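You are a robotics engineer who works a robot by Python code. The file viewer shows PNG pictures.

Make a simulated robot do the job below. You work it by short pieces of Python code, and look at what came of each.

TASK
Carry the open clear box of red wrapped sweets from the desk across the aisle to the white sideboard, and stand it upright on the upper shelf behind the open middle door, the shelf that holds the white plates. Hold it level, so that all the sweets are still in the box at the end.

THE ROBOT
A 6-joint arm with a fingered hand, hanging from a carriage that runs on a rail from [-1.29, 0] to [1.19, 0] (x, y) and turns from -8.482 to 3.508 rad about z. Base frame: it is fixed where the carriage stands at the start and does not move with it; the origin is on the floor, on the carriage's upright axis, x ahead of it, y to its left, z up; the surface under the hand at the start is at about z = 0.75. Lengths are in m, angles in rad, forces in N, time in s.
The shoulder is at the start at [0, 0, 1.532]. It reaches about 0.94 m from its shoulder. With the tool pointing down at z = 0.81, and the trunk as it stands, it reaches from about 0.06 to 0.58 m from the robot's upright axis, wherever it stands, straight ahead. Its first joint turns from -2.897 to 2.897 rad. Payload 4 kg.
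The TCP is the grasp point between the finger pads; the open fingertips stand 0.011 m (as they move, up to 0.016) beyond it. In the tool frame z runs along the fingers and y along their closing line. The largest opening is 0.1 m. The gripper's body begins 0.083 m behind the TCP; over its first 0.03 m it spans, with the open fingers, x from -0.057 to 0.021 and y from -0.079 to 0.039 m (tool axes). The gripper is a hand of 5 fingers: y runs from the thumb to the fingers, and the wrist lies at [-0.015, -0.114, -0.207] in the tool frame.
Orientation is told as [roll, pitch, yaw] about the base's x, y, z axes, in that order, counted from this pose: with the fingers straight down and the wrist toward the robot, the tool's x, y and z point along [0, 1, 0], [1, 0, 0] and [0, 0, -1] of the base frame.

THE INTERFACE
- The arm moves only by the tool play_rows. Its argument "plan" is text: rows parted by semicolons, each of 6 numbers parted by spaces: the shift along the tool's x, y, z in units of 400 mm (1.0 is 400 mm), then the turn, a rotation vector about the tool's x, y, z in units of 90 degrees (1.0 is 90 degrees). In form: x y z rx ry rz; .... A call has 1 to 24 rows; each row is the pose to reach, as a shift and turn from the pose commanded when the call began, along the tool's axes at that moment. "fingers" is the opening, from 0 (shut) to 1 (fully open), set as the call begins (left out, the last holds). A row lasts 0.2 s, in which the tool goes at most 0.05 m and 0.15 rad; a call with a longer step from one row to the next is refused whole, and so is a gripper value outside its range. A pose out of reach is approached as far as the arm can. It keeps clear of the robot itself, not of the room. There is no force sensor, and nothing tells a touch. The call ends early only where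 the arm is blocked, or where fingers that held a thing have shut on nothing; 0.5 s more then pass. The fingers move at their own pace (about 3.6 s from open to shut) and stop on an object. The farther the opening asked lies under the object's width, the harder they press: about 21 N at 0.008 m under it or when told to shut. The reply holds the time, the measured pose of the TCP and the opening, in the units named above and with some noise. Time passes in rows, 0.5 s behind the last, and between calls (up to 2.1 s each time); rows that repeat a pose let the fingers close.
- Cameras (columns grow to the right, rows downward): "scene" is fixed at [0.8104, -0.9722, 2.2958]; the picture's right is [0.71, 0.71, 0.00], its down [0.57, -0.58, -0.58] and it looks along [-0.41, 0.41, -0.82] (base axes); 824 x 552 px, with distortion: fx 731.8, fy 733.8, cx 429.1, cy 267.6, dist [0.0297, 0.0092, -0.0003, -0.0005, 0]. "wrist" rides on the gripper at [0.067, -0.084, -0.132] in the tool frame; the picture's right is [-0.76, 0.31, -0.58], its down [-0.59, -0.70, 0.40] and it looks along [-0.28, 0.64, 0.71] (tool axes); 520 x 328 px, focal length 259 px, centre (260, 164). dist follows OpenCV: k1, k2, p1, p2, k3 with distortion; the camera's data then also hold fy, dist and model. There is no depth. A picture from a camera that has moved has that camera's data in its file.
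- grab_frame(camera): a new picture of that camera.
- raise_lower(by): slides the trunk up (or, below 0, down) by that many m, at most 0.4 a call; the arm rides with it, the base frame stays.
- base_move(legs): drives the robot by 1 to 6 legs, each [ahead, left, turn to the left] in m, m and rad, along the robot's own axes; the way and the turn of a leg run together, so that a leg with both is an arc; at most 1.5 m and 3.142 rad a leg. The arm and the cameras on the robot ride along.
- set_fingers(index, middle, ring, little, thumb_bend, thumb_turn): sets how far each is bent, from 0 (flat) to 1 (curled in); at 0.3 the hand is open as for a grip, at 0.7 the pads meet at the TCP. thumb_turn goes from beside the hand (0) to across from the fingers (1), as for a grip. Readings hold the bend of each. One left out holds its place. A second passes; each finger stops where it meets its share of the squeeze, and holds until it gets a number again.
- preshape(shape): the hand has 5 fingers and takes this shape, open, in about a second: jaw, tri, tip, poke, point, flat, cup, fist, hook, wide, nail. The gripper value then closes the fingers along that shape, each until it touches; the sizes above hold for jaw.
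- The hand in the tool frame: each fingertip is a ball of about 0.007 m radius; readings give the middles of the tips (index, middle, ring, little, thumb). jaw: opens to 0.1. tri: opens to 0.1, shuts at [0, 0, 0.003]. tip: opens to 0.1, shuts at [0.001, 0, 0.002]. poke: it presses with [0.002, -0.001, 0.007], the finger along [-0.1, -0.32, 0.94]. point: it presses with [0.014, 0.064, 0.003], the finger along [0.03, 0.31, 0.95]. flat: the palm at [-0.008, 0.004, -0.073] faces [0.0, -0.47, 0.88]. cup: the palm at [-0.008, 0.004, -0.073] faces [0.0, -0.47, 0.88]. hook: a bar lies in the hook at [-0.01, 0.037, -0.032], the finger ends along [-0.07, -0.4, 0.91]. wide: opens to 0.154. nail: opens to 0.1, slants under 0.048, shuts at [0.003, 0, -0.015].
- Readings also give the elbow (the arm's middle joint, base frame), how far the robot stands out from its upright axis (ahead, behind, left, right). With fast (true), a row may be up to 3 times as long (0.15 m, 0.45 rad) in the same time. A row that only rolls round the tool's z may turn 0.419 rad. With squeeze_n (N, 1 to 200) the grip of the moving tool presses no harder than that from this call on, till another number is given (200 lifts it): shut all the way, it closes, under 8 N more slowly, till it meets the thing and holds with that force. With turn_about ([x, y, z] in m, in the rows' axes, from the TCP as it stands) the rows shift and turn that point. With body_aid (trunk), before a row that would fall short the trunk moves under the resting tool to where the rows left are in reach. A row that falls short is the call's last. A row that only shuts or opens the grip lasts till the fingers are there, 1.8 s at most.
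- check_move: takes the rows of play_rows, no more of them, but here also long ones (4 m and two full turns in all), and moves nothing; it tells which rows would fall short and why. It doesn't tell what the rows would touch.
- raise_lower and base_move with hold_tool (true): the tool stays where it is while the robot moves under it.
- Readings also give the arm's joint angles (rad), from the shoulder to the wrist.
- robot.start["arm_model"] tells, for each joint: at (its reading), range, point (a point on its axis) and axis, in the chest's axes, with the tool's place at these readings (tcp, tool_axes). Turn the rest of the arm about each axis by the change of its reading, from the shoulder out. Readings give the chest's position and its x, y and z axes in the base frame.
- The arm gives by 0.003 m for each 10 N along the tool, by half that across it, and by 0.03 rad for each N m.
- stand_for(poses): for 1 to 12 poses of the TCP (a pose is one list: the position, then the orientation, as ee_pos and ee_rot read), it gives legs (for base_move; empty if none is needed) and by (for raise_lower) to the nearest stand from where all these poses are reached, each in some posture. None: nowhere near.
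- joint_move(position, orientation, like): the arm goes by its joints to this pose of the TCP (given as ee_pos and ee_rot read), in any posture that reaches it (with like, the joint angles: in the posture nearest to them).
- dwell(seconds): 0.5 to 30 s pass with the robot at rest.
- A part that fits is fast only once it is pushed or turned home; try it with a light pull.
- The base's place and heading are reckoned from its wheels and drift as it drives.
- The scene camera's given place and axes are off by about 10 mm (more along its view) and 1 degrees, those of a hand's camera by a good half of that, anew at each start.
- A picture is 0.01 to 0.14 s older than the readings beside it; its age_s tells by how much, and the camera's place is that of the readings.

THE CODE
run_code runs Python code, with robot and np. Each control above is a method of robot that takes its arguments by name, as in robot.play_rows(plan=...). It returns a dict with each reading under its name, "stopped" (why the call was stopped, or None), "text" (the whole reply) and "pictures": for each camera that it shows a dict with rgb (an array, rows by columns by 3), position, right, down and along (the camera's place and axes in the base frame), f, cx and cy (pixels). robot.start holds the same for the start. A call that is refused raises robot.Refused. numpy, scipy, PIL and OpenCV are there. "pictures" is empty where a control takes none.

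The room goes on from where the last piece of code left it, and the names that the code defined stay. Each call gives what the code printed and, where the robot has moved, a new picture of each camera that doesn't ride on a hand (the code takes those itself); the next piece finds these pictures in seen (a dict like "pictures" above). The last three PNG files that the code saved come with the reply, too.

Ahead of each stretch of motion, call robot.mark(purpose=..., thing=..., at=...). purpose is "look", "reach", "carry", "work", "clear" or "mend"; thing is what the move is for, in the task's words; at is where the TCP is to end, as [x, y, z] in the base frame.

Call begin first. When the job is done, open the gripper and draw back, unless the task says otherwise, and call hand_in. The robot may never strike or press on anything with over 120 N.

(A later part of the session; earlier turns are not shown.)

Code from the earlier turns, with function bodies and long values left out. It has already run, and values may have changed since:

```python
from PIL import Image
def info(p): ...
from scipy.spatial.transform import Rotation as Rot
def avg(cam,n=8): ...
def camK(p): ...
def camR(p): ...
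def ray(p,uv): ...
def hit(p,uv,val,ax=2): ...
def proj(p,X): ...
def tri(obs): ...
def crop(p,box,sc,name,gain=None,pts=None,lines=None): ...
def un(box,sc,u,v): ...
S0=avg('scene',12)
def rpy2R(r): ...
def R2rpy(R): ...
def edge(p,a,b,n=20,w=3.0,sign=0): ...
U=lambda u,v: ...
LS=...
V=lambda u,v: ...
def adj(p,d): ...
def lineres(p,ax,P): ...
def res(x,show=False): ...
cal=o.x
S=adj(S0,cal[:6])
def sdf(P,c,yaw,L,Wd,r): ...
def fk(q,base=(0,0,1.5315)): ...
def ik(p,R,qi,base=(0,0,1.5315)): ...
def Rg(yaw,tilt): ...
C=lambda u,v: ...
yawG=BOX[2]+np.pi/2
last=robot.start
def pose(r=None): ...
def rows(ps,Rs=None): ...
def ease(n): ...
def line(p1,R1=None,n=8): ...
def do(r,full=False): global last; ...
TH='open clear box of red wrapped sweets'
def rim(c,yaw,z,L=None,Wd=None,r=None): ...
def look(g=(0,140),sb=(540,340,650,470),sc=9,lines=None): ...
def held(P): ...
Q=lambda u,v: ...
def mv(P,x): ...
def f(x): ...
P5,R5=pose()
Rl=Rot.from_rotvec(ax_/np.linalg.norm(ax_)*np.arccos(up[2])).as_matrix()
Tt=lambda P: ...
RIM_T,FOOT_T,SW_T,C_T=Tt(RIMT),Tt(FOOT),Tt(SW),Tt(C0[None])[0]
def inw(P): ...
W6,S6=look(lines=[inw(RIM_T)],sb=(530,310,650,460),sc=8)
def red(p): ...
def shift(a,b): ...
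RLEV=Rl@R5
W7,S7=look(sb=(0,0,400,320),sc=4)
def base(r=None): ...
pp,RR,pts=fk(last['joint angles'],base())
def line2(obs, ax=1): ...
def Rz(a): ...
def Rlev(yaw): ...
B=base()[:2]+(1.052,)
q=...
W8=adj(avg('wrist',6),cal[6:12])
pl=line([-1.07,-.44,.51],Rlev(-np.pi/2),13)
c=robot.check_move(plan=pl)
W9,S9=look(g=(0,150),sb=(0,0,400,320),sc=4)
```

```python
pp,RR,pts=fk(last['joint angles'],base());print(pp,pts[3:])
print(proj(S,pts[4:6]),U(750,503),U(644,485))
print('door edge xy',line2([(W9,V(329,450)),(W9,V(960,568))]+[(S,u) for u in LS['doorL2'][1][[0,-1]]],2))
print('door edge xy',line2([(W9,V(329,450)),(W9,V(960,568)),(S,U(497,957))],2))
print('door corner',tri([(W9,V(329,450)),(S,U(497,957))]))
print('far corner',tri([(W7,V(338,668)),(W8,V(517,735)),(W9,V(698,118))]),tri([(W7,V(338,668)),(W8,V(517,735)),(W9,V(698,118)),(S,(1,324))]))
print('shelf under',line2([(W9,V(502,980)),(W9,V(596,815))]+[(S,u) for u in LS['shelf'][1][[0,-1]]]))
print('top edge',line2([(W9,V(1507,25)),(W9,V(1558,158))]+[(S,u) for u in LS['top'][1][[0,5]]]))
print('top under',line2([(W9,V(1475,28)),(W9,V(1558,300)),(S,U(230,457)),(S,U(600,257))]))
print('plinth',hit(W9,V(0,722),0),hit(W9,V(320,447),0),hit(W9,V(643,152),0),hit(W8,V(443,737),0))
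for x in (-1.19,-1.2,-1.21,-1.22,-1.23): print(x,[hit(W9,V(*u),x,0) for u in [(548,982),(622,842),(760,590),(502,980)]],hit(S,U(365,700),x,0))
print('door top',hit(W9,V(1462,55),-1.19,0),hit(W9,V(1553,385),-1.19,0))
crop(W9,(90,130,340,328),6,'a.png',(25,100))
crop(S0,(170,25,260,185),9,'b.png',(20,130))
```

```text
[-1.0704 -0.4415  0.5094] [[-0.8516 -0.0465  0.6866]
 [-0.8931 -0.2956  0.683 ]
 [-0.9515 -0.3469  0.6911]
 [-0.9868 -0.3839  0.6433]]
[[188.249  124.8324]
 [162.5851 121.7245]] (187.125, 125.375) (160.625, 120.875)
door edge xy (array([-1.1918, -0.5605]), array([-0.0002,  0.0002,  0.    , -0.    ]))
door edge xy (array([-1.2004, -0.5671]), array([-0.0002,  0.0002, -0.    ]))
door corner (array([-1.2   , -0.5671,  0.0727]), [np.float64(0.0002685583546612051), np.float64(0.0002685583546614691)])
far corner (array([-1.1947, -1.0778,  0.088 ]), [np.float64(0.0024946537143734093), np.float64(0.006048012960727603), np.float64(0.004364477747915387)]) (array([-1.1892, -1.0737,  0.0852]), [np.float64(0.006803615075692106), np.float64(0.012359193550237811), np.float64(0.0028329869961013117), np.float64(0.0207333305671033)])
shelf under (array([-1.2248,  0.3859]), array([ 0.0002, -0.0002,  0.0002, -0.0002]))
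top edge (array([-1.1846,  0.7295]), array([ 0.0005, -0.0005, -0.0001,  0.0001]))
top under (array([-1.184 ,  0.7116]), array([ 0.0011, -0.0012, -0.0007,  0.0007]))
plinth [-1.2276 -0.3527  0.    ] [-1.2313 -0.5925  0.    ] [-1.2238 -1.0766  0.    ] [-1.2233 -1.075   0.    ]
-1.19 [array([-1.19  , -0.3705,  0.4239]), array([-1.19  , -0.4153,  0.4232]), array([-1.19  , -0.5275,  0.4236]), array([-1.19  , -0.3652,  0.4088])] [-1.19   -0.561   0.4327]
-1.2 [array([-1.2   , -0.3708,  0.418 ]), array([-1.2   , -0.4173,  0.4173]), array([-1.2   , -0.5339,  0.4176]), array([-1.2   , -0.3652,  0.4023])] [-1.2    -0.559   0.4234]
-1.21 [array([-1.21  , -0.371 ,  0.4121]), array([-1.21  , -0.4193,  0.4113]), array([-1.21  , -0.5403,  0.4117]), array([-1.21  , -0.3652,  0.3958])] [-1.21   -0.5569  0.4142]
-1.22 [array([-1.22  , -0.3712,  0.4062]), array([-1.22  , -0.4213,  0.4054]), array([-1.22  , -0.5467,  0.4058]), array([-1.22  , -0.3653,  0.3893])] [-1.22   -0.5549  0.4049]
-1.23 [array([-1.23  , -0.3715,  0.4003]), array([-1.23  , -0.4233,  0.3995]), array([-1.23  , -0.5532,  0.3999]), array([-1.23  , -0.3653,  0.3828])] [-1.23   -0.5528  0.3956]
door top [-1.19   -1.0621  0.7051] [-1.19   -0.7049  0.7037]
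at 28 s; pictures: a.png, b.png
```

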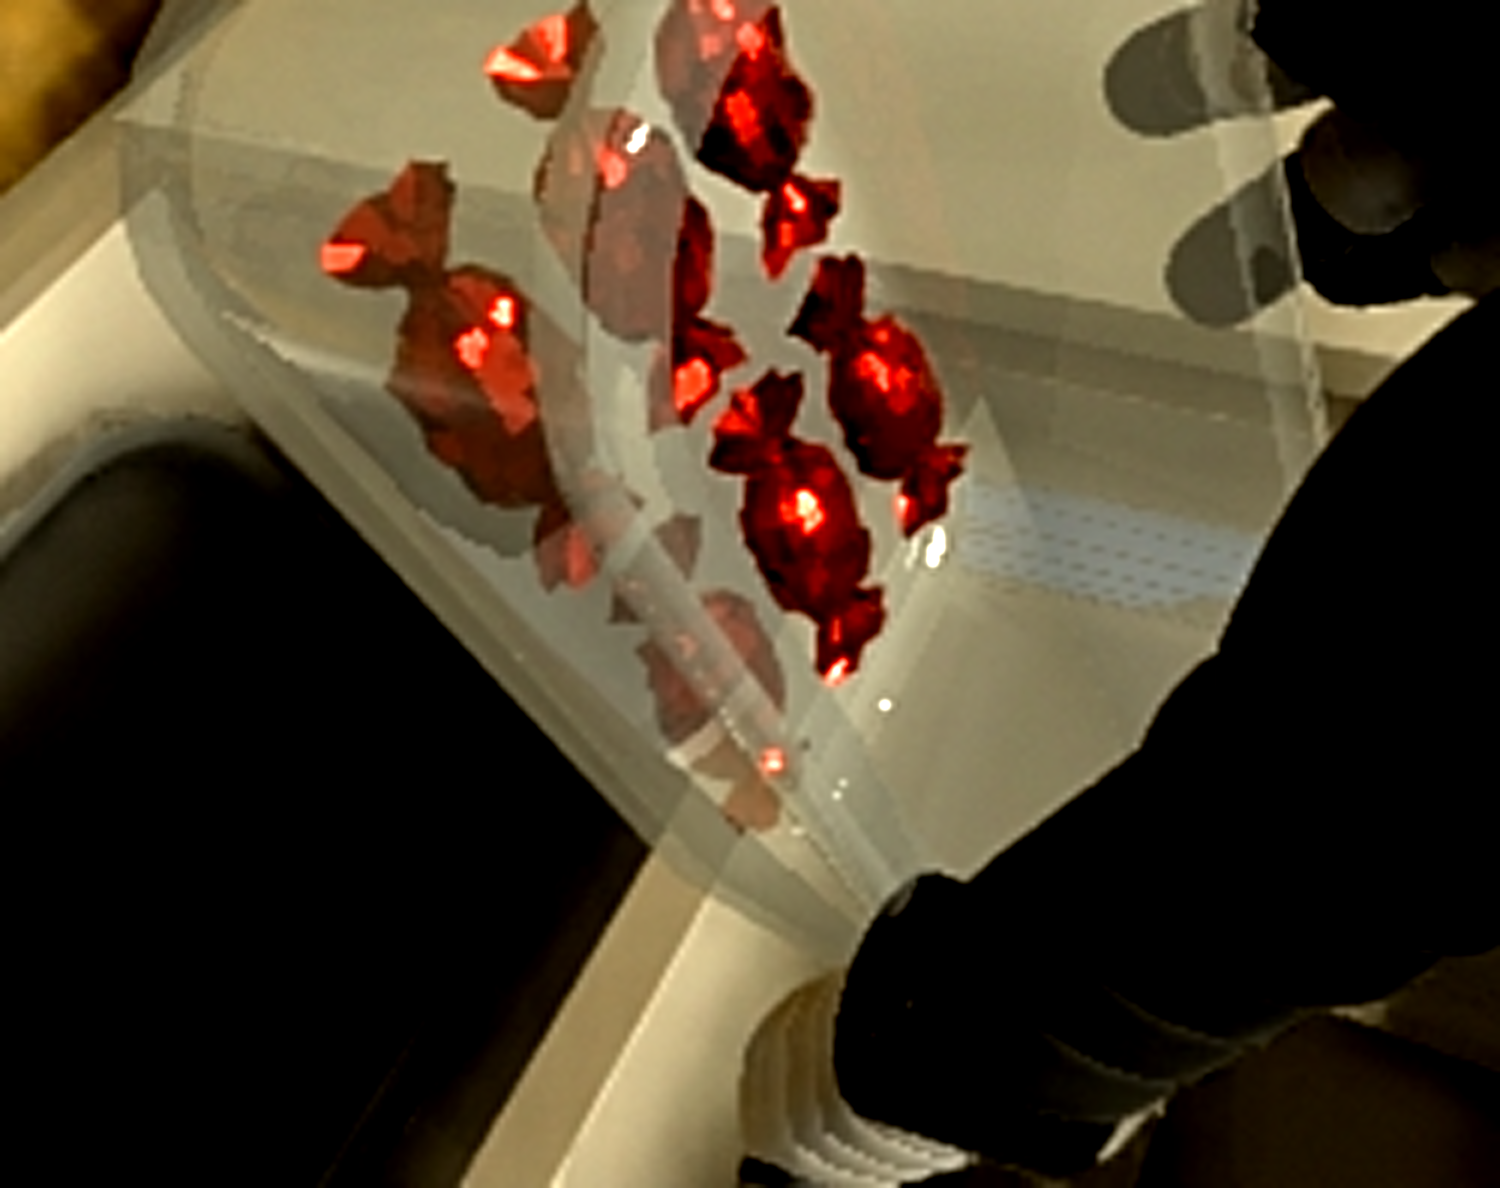

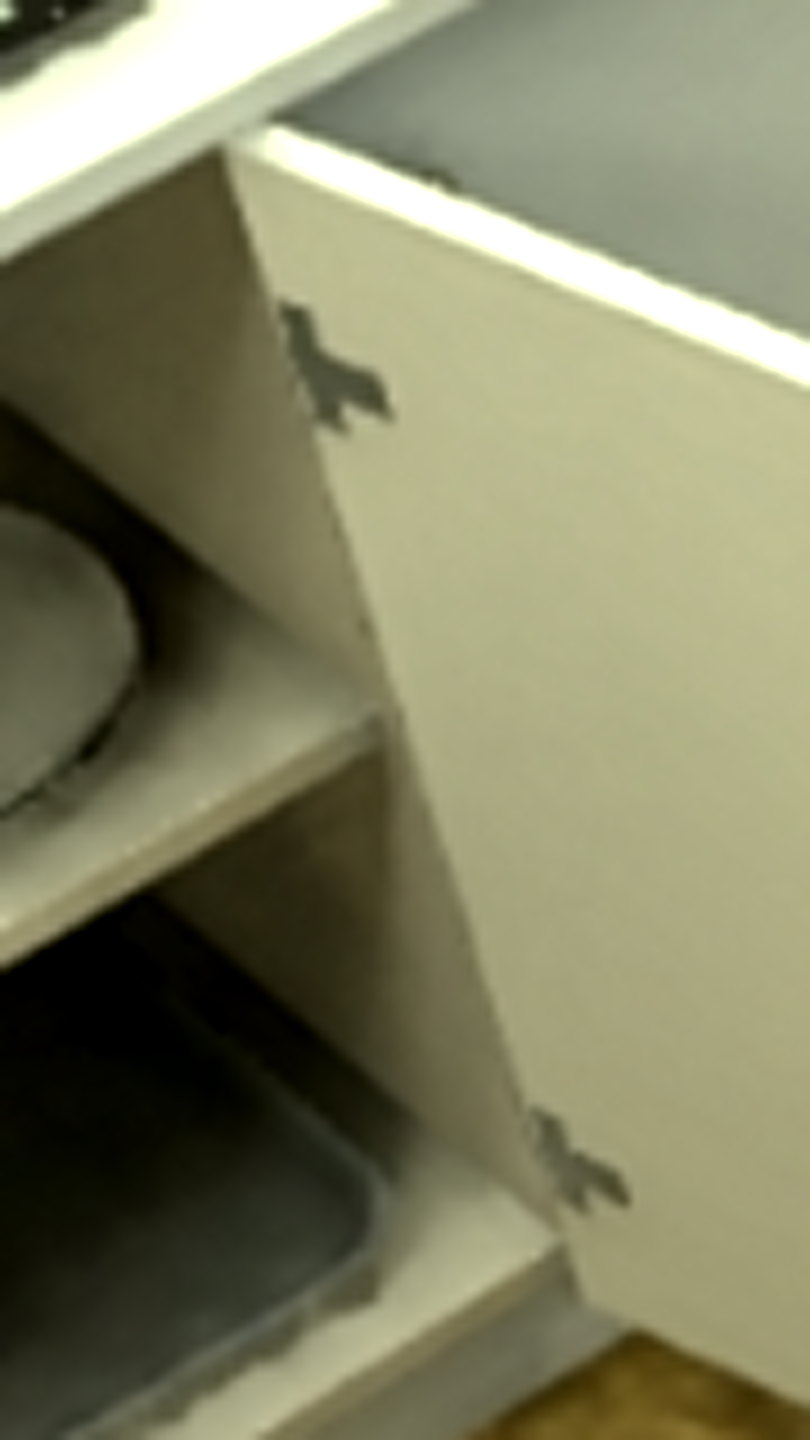

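```python
robot.mark(purpose='carry',thing=TH,at=[-1.335,-0.42,0.453])
p,R=pose();T=np.array([-1.25,-.42,.478]);e=ease(8);eh=np.r_[ease(6),1,1]
do(robot.play_rows(plan=rows([p+(T-p)*np.array([v,h,v]) for h,v in zip(eh,e)])));print(last['fingertips'])
W10,S10=look(g=(0,140),sb=(40,20,300,240),sc=6);print(shift(W9,W10))
```

```text
{'stopped': None, 't': 30.2, 'ee_pos': [-1.2488, -0.4187, 0.4788], 'ee_rot': [-0.677, 0.106, -1.577], 'grip_width': 0.1005, 'bend': [0.28, 0.39, 0.3, 0.3, 0.19, 0.97], 'joint angles': [0.93, 0.183, 0.0, 1.384, 0.051, -0.749, -1.023], 'robot x, y, heading': [-0.8438, 0.001, -1.352], 'chest position': [-0.8452, 0.0009, 1.0567]}
[[0.0088, 0.0579, -0.0015], [-0.0118, 0.0451, 0.005], [-0.0281, 0.057, -0.0005], [-0.0429, 0.0536, -0.0216], [0.0, -0.0565, 0.0054]]
((-0.008425834478117622, -0.027132209025054976), 0.8590472007249395)
at 30 s; pictures: scene, a.png, b.png
```

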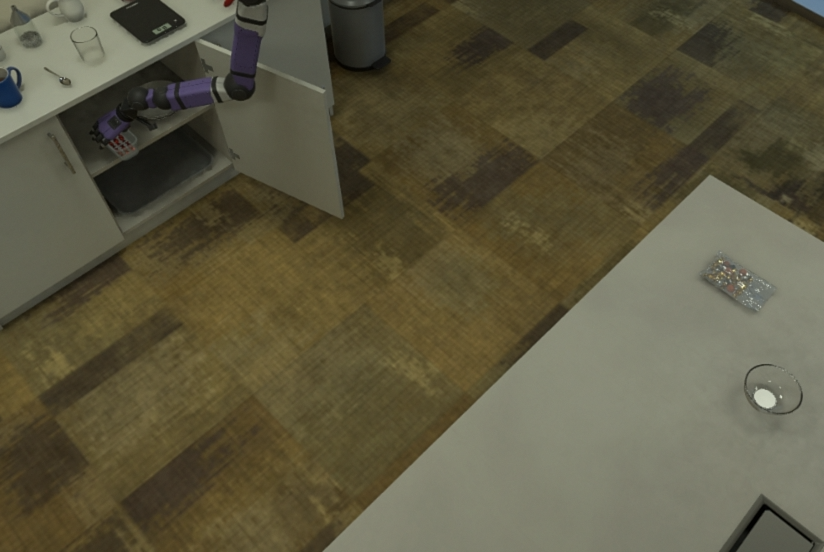

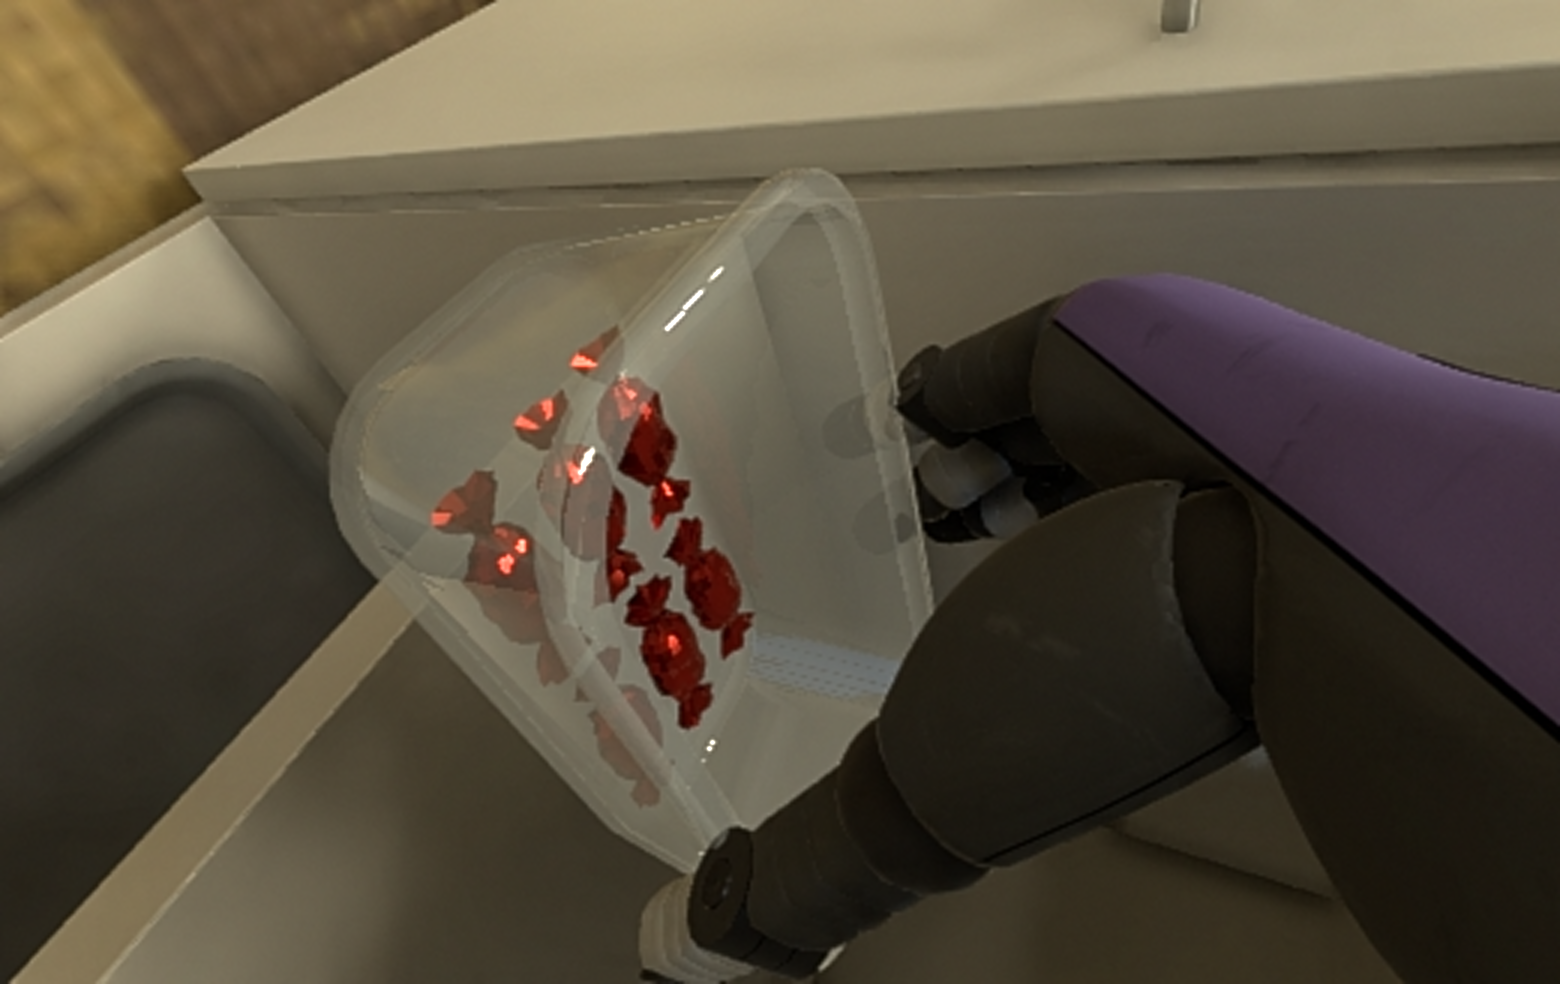

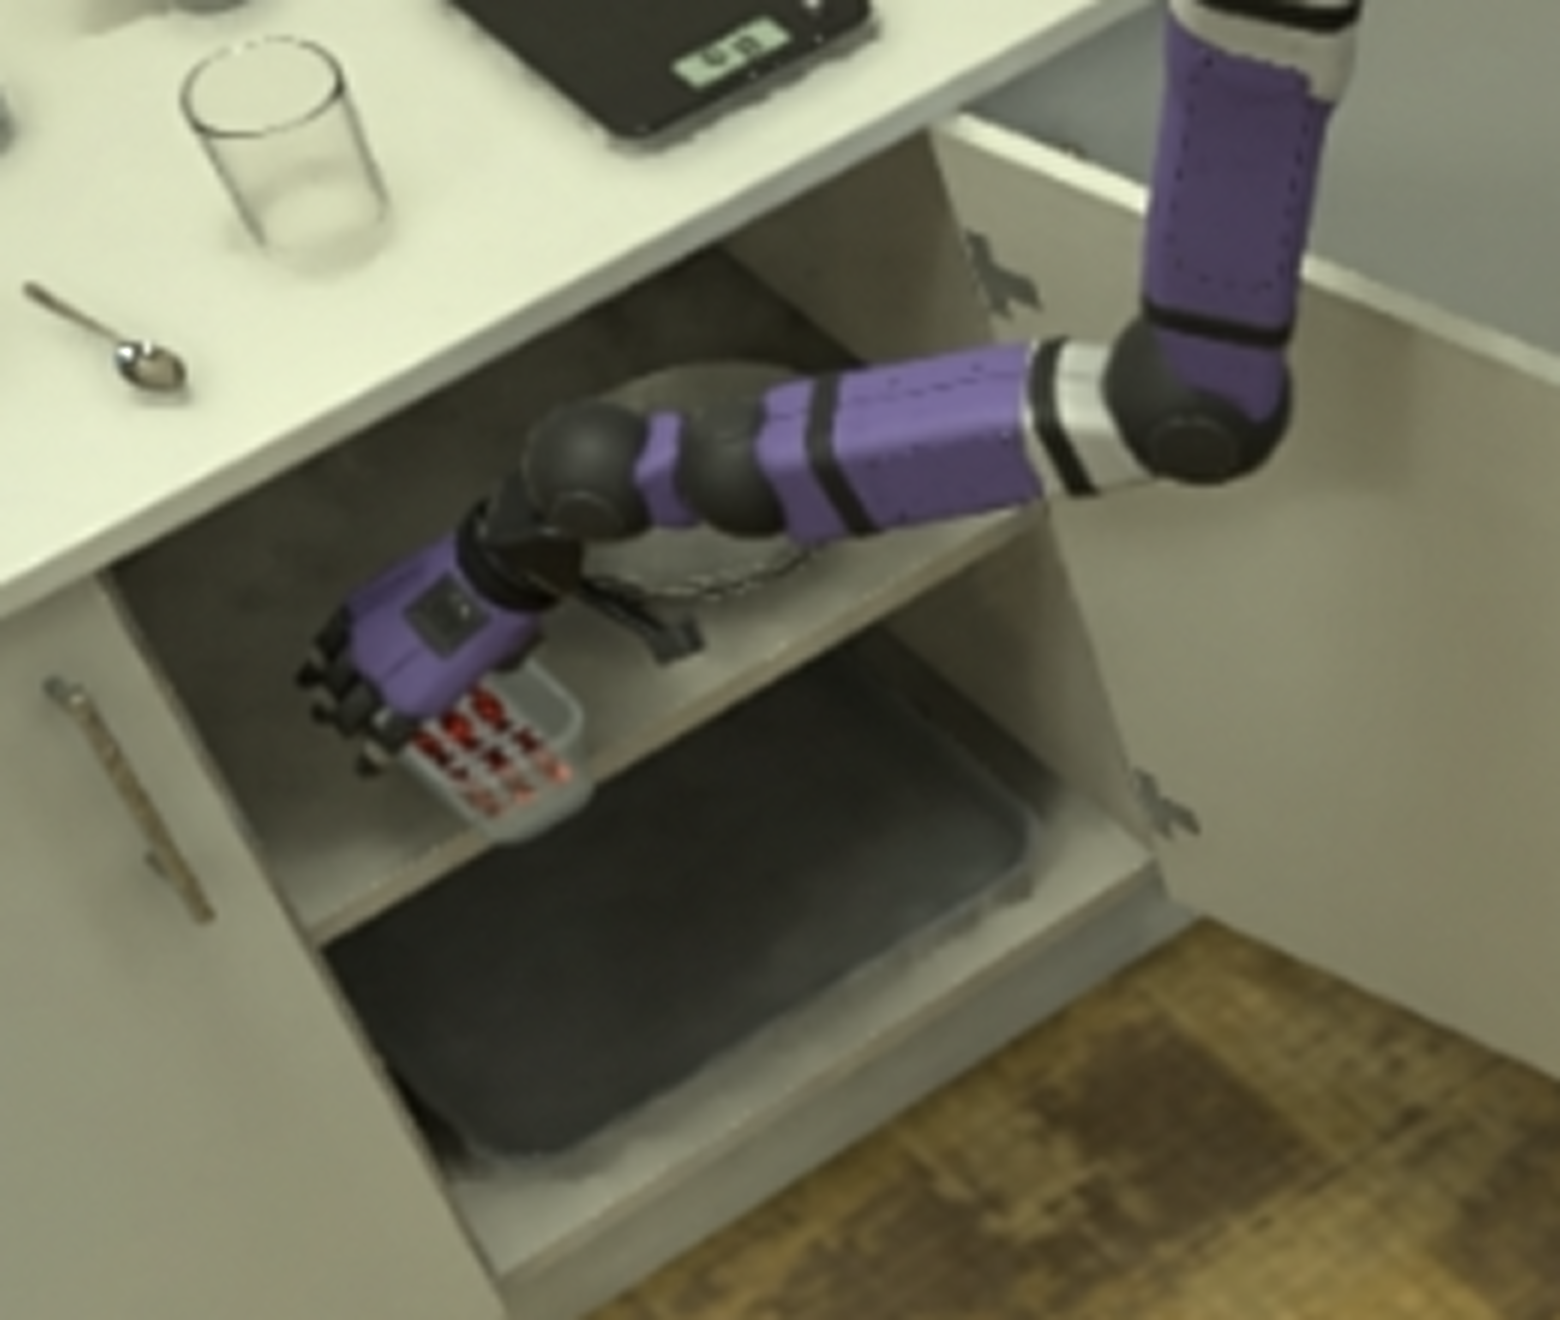

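```python
print('shelf top',line2([(W9,V(548,982)),(W9,V(622,842)),(W10,V(100,982)),(W10,V(416,616))]))
print('shelf under',line2([(W9,V(502,980)),(W9,V(596,815)),(W10,V(12,982)),(W10,V(376,584))]))
print('corner',tri([(W9,V(760,590)),(W10,V(741,236))]))
print('door corner',tri([(W9,V(329,450)),(W10,V(184,170))]))
print('foot',inw(FOOT_T).min(0),inw(FOOT_T).max(0))
print('back',hit(W10,V(1110,828),.405),hit(W10,V(1325,897),.405))
print(fk(last['joint angles'],base())[2][3:6])
```

```text
shelf top (array([-1.2317,  0.3989]), array([ 0.0004, -0.0004, -0.0001,  0.0001]))
shelf under (array([-1.231 ,  0.3819]), array([ 0.0002, -0.0002,  0.0003, -0.0003]))
corner (array([-1.2295, -0.553 ,  0.4005]), [np.float64(0.00037578764916827354), np.float64(0.00037578764916802986)])
door corner (array([-1.1984, -0.5659,  0.075 ]), [np.float64(4.9338591731631665e-05), np.float64(4.933859173175818e-05)])
foot [-1.3087 -0.4511  0.43  ] [-1.1737 -0.3791  0.4306]
back [-16.0312  -6.6784   0.405 ] [-0.4441 -0.0592  0.405 ]
[[-0.912  -0.0791  0.6986]
 [-1.0749 -0.2682  0.6602]
 [-1.1289 -0.3248  0.6599]]
at 30 s; pictures: none, as the robot has not moved
```

```python
robot.mark(purpose='carry',thing=TH,at=[-1.347,-0.42,0.4475])
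path=[(-1.258,.476),(-1.280,.470),(-1.307,.465),(-1.331,.462),(-1.344,.459),(-1.347,.455),(-1.347,.4515),(-1.347,.449),(-1.347,.4475)]
do(robot.play_rows(plan=rows([np.array([x,-.42,z]) for x,z in path])));print(last['fingertips'])
W11,S11=look(g=(0,120),sb=(40,50,220,200),sc=8);print(shift(W10,W11))
print('foot',inw(FOOT_T).min(0),inw(FOOT_T).max(0))
```

```text
{'stopped': None, 't': 32.2, 'ee_pos': [-1.3475, -0.4201, 0.4486], 'ee_rot': [-0.678, 0.108, -1.581], 'grip_width': 0.1009, 'bend': [0.28, 0.4, 0.3, 0.3, 0.19, 0.97], 'joint angles': [1.1, 0.44, 0.0, 0.916, -0.101, -0.539, -1.052], 'robot x, y, heading': [-0.8438, 0.001, -1.352], 'chest position': [-0.8452, 0.0007, 1.0568]}
[[0.0088, 0.0579, -0.0015], [-0.0118, 0.0451, 0.005], [-0.0281, 0.057, -0.0005], [-0.0429, 0.0536, -0.0216], [0.0004, -0.0583, 0.0045]]
((0.18838258610259118, 0.15925039066883073), 0.6782660697968625)
foot [-1.4075 -0.4526  0.3999] [-1.2724 -0.3803  0.4003]
at 32 s; pictures: scene, a.png, b.png
```

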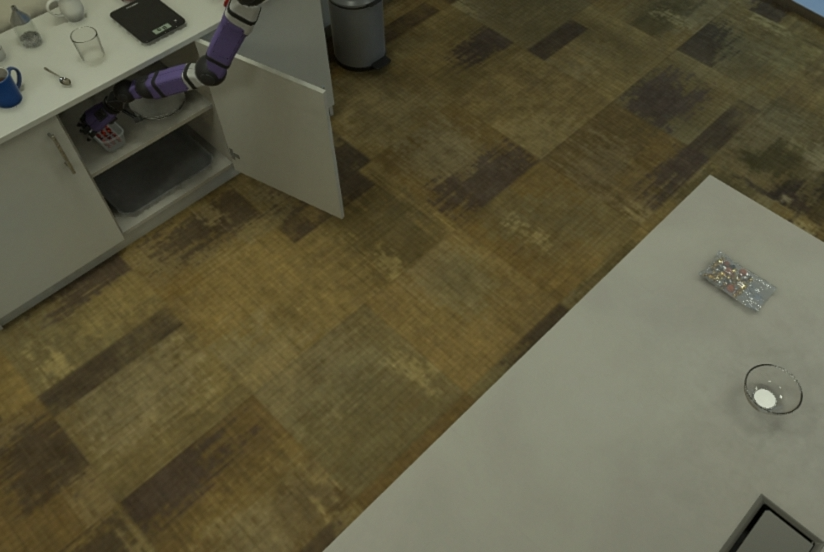

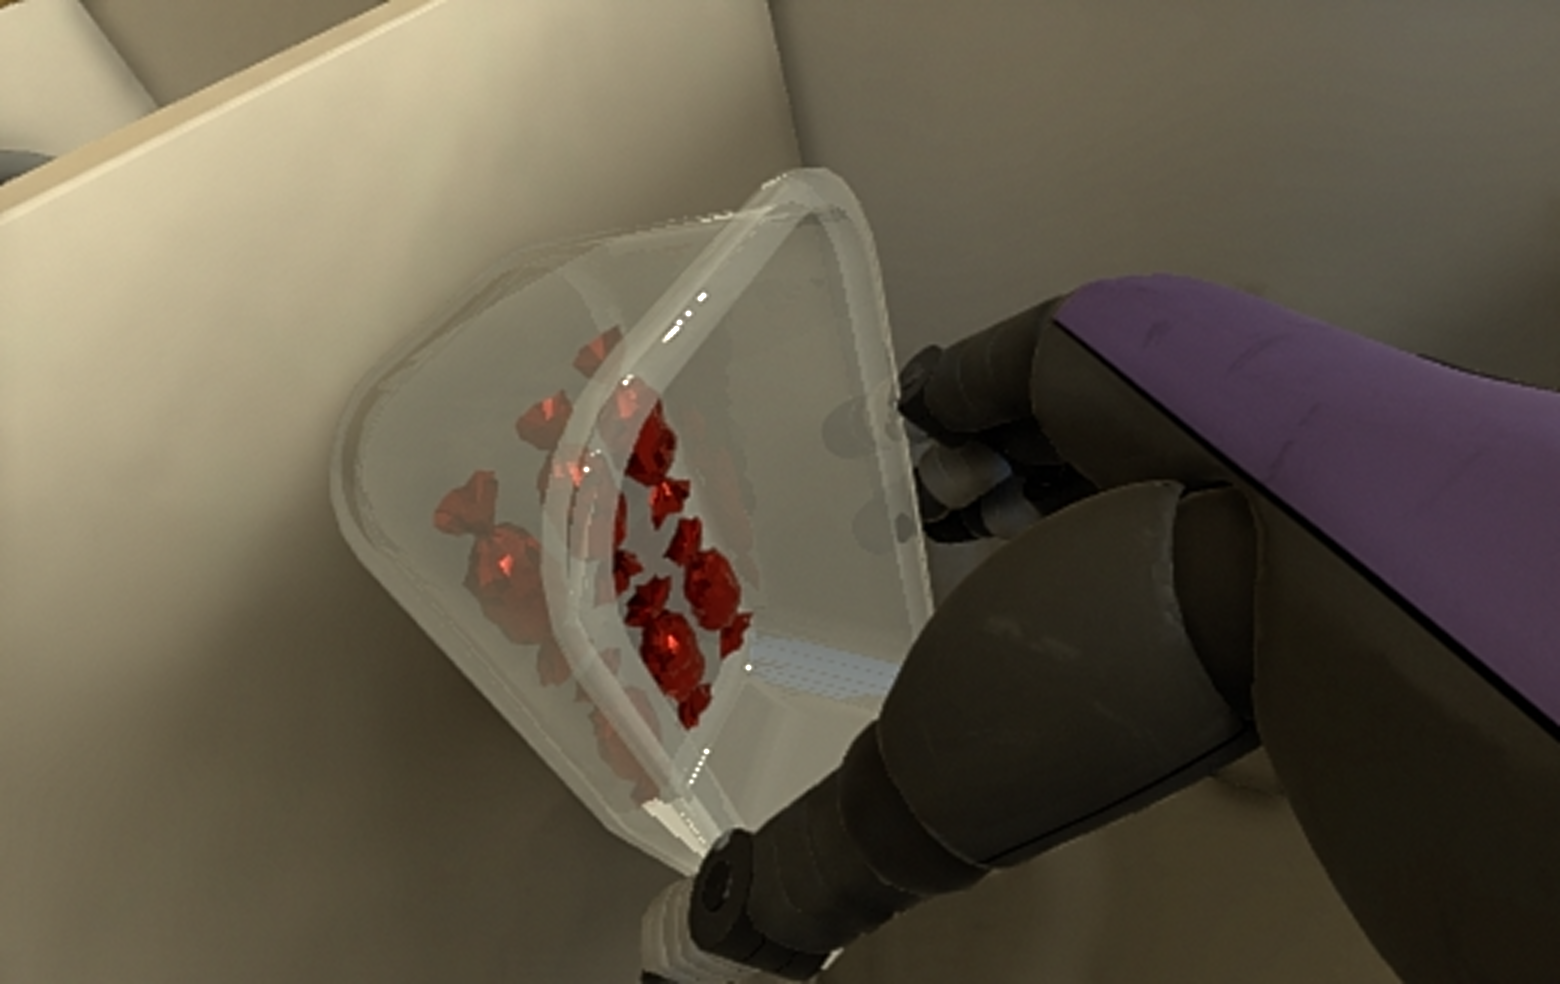

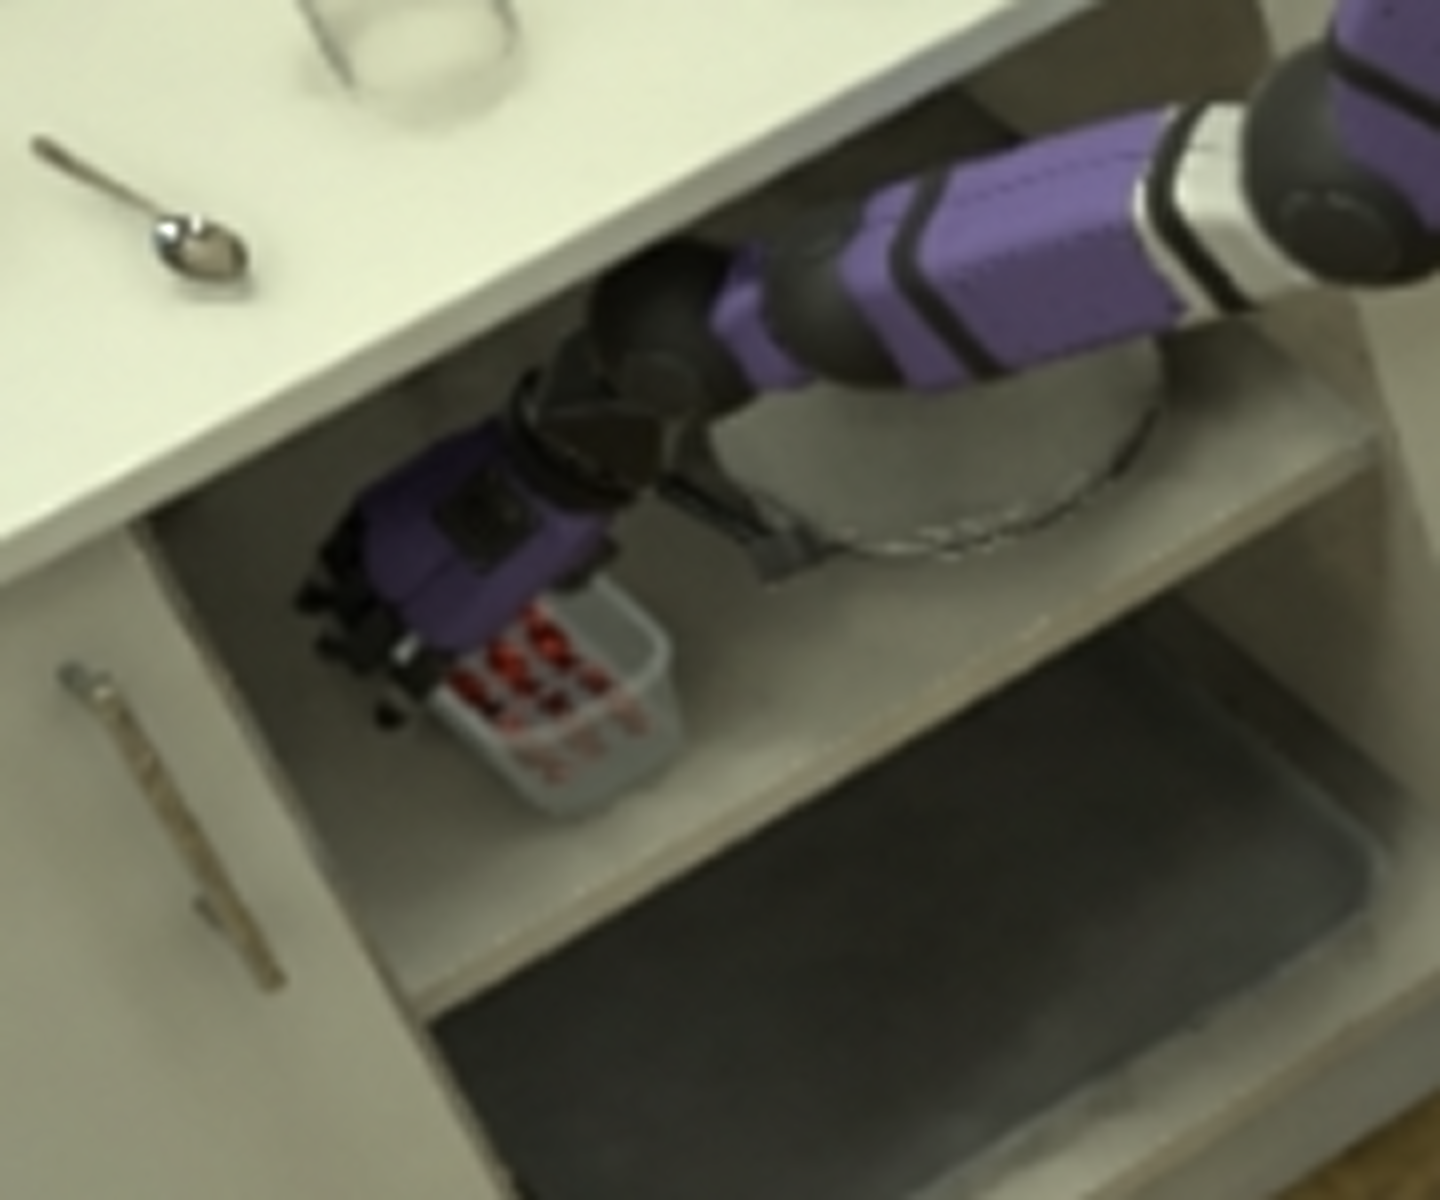

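```python
sh=line2([(W9,V(548,982)),(W9,V(622,842)),(W10,V(100,982)),(W10,V(416,616)),(W11,V(2,218)),(W11,V(436,2))]);print(sh)
gap=inw(FOOT_T)[:,2].min()-sh[0][1];print('gap',gap)
if gap<.003:
    robot.mark(purpose='clear',thing=TH,at=[-1.09,-0.44,0.52])
    do(robot.set_fingers(thumb_bend=0.0,index=.2,middle=.2,ring=.25));print(last['fingertips'])
    W12,S12=look(g=(0,120),sb=(40,50,220,200),sc=8);print(shift(W11,W12))
```

```text
(array([-1.2322,  0.3985]), array([ 0.0004, -0.0003, -0.0002, -0.0001,  0.    ,  0.0001]))
gap 0.0014419888365388434
{'stopped': None, 't': 33.5, 'ee_pos': [-1.3486, -0.4193, 0.4478], 'ee_rot': [-0.678, 0.105, -1.578], 'grip_width': 0.1192, 'bend': [0.21, 0.23, 0.23, 0.3, 0.09, 0.98], 'joint angles': [1.101, 0.44, 0.0, 0.915, -0.101, -0.536, -1.052], 'robot x, y, heading': [-0.8438, 0.001, -1.352], 'chest position': [-0.8452, 0.0008, 1.0567]}
[[0.0078, 0.0671, -0.0041], [-0.011, 0.0693, 0.0011], [-0.0283, 0.0663, -0.0031], [-0.0429, 0.0536, -0.0216], [0.0003, -0.0664, 0.0003]]
((1.4833824125719275, 0.05419958176244677), 0.9315726376222205)
at 34 s; pictures: scene, a.png, b.png
```

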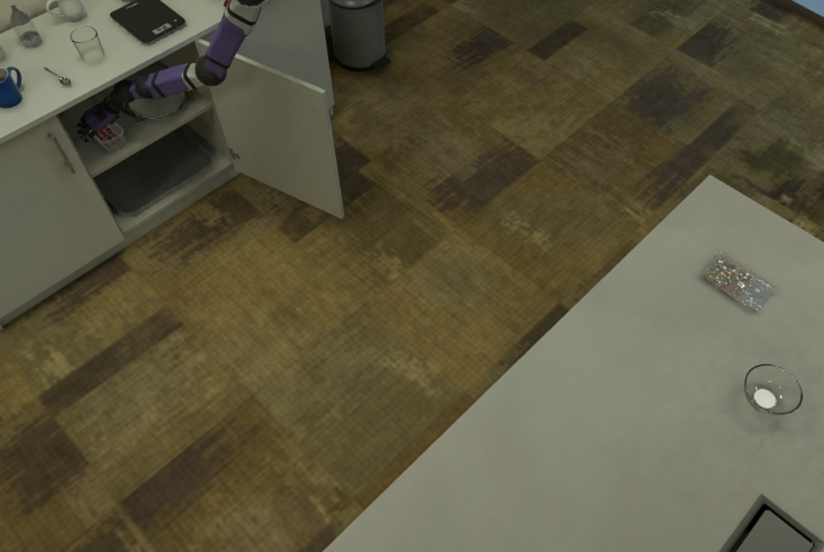

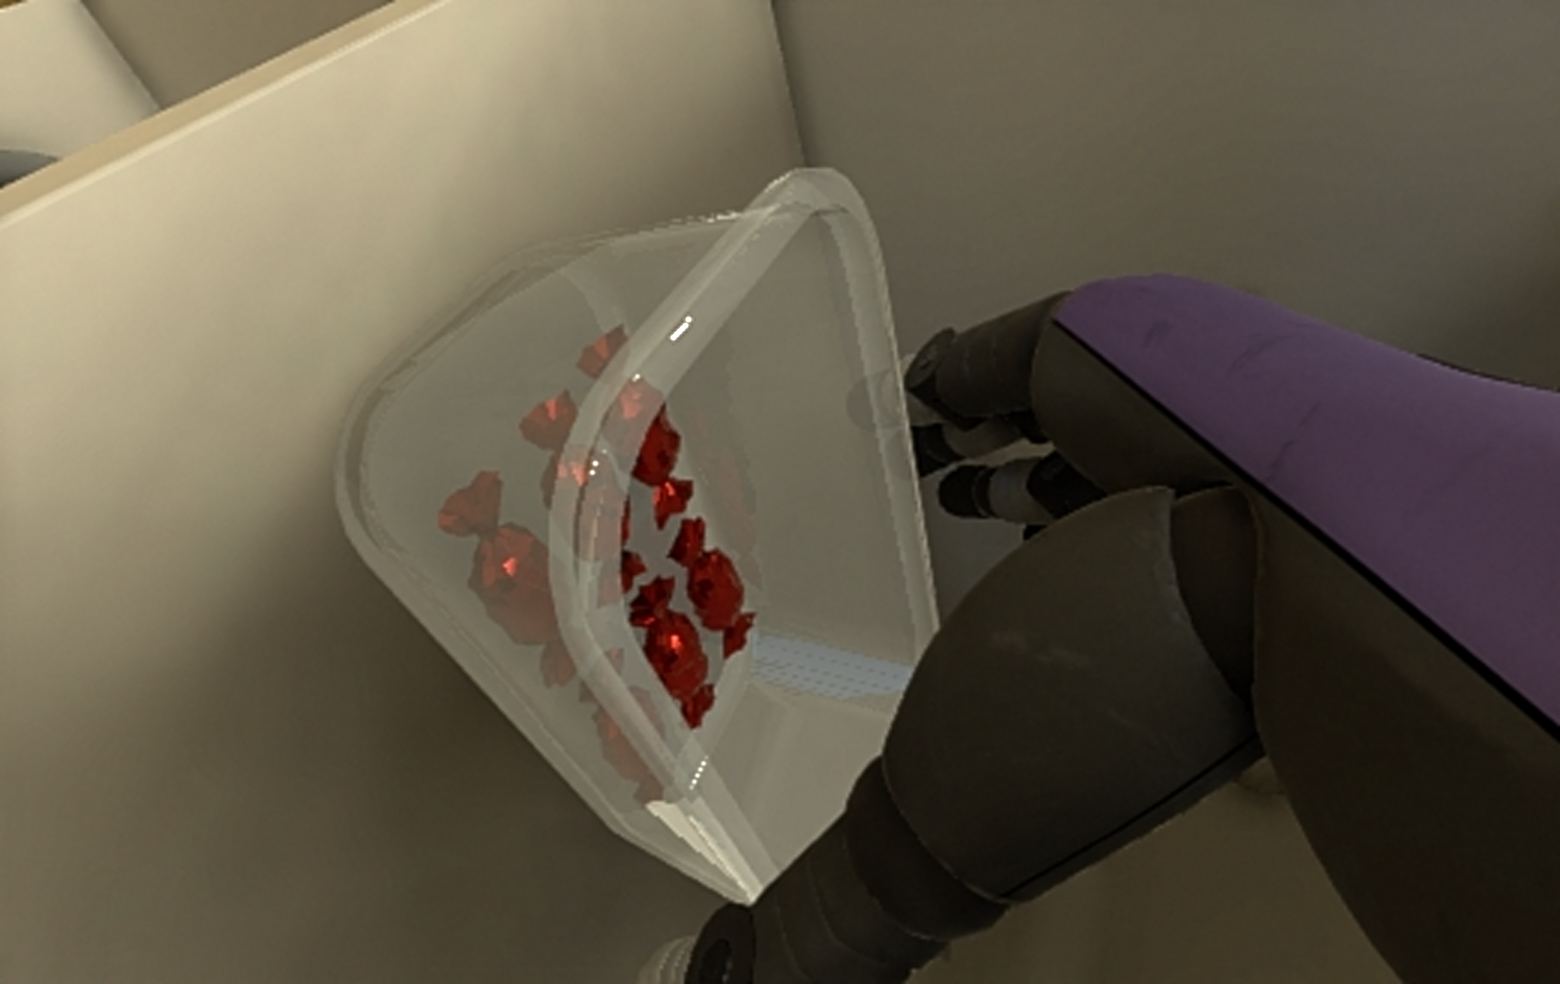

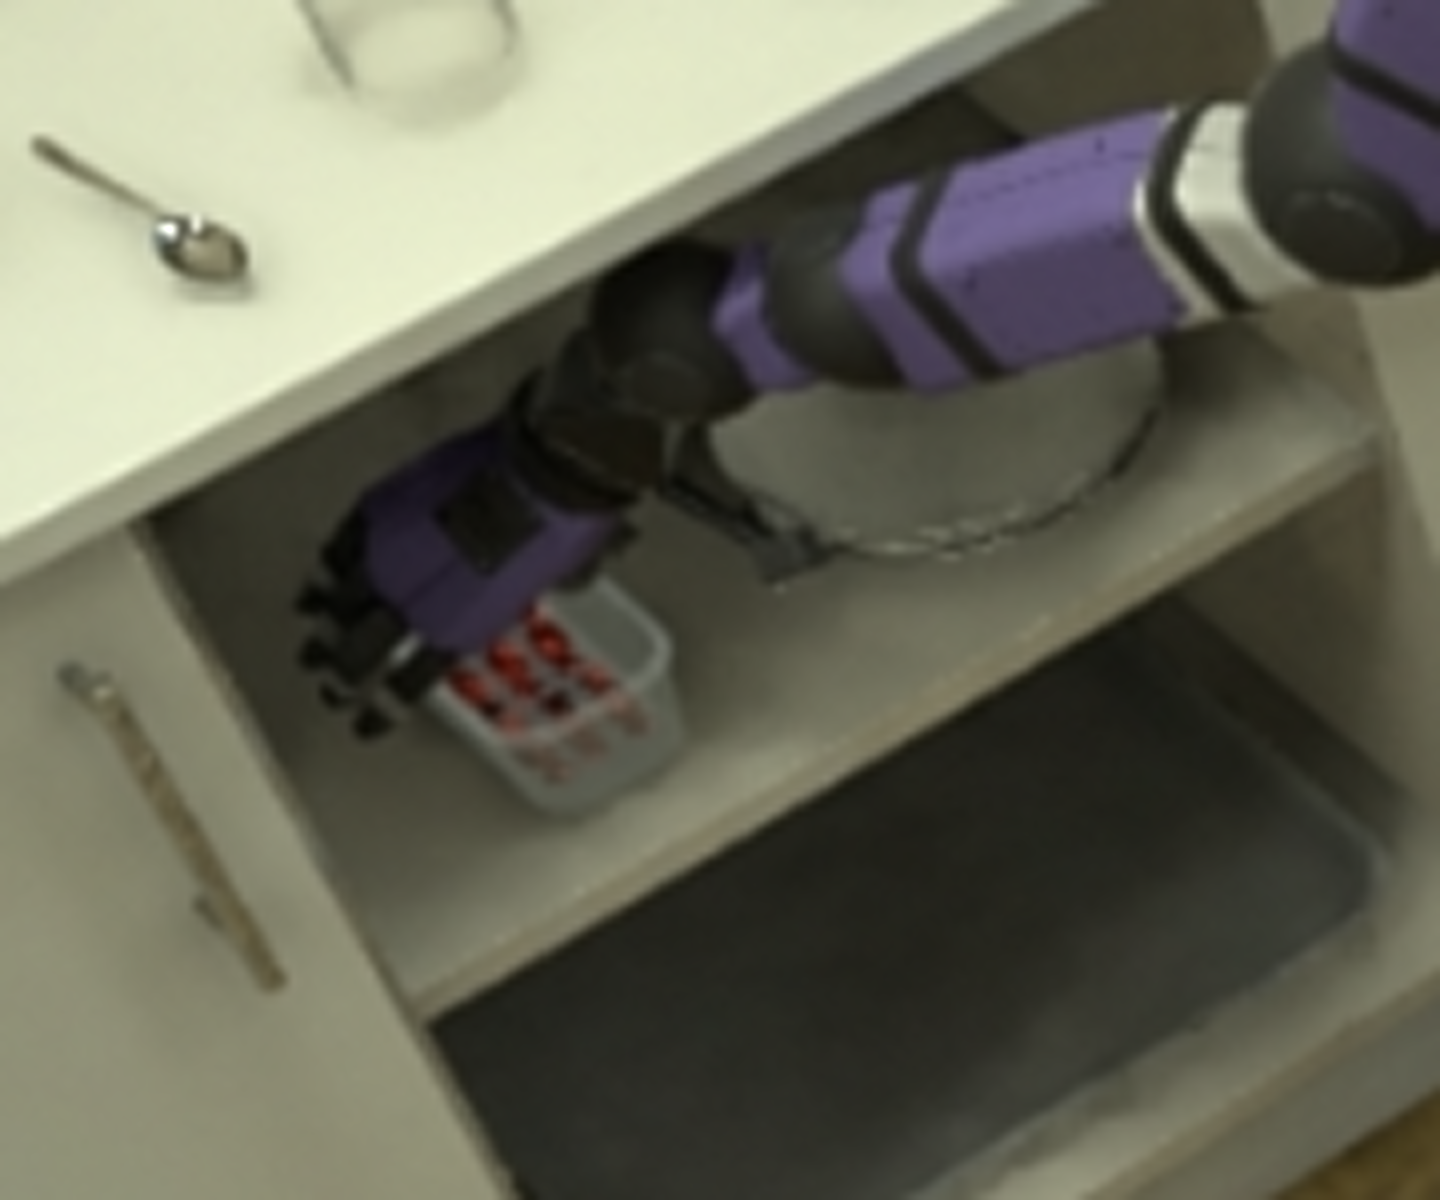

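```python
robot.mark(purpose='clear',thing=TH,at=[-1.09,-0.43,0.51])
path=[(-1.343,-.4195,.452),(-1.331,-.4195,.460),(-1.311,-.4195,.466),(-1.281,-.4195,.471),(-1.241,-.4195,.48),(-1.196,-.421,.49),(-1.152,-.425,.5),(-1.117,-.428,.506),(-1.096,-.43,.509),(-1.09,-.43,.51)]
do(robot.play_rows(plan=rows([np.array(x) for x in path])))
W13,S13=look(g=(0,130),sb=(40,50,220,200),sc=8)
d=np.abs(S13['rgb']*S0['rgb'].mean()/S13['rgb'].mean()-S0['rgb']).max(2)
Image.fromarray(np.clip(d*6,0,255).astype(np.uint8)).resize((1648,1104)).save('c.png')
```

```text
{'stopped': None, 't': 35.9, 'ee_pos': [-1.0898, -0.4293, 0.5097], 'ee_rot': [-0.678, 0.105, -1.58], 'grip_width': 0.1226, 'bend': [0.2, 0.2, 0.22, 0.3, 0.01, 1.0], 'joint angles': [0.45, 0.003, 0.0, 1.703, 0.607, -0.866, -1.127], 'robot x, y, heading': [-0.8439, 0.001, -1.352], 'chest position': [-0.8453, 0.0008, 1.0567]}
at 36 s; pictures: scene, a.png, b.png, c.png
```

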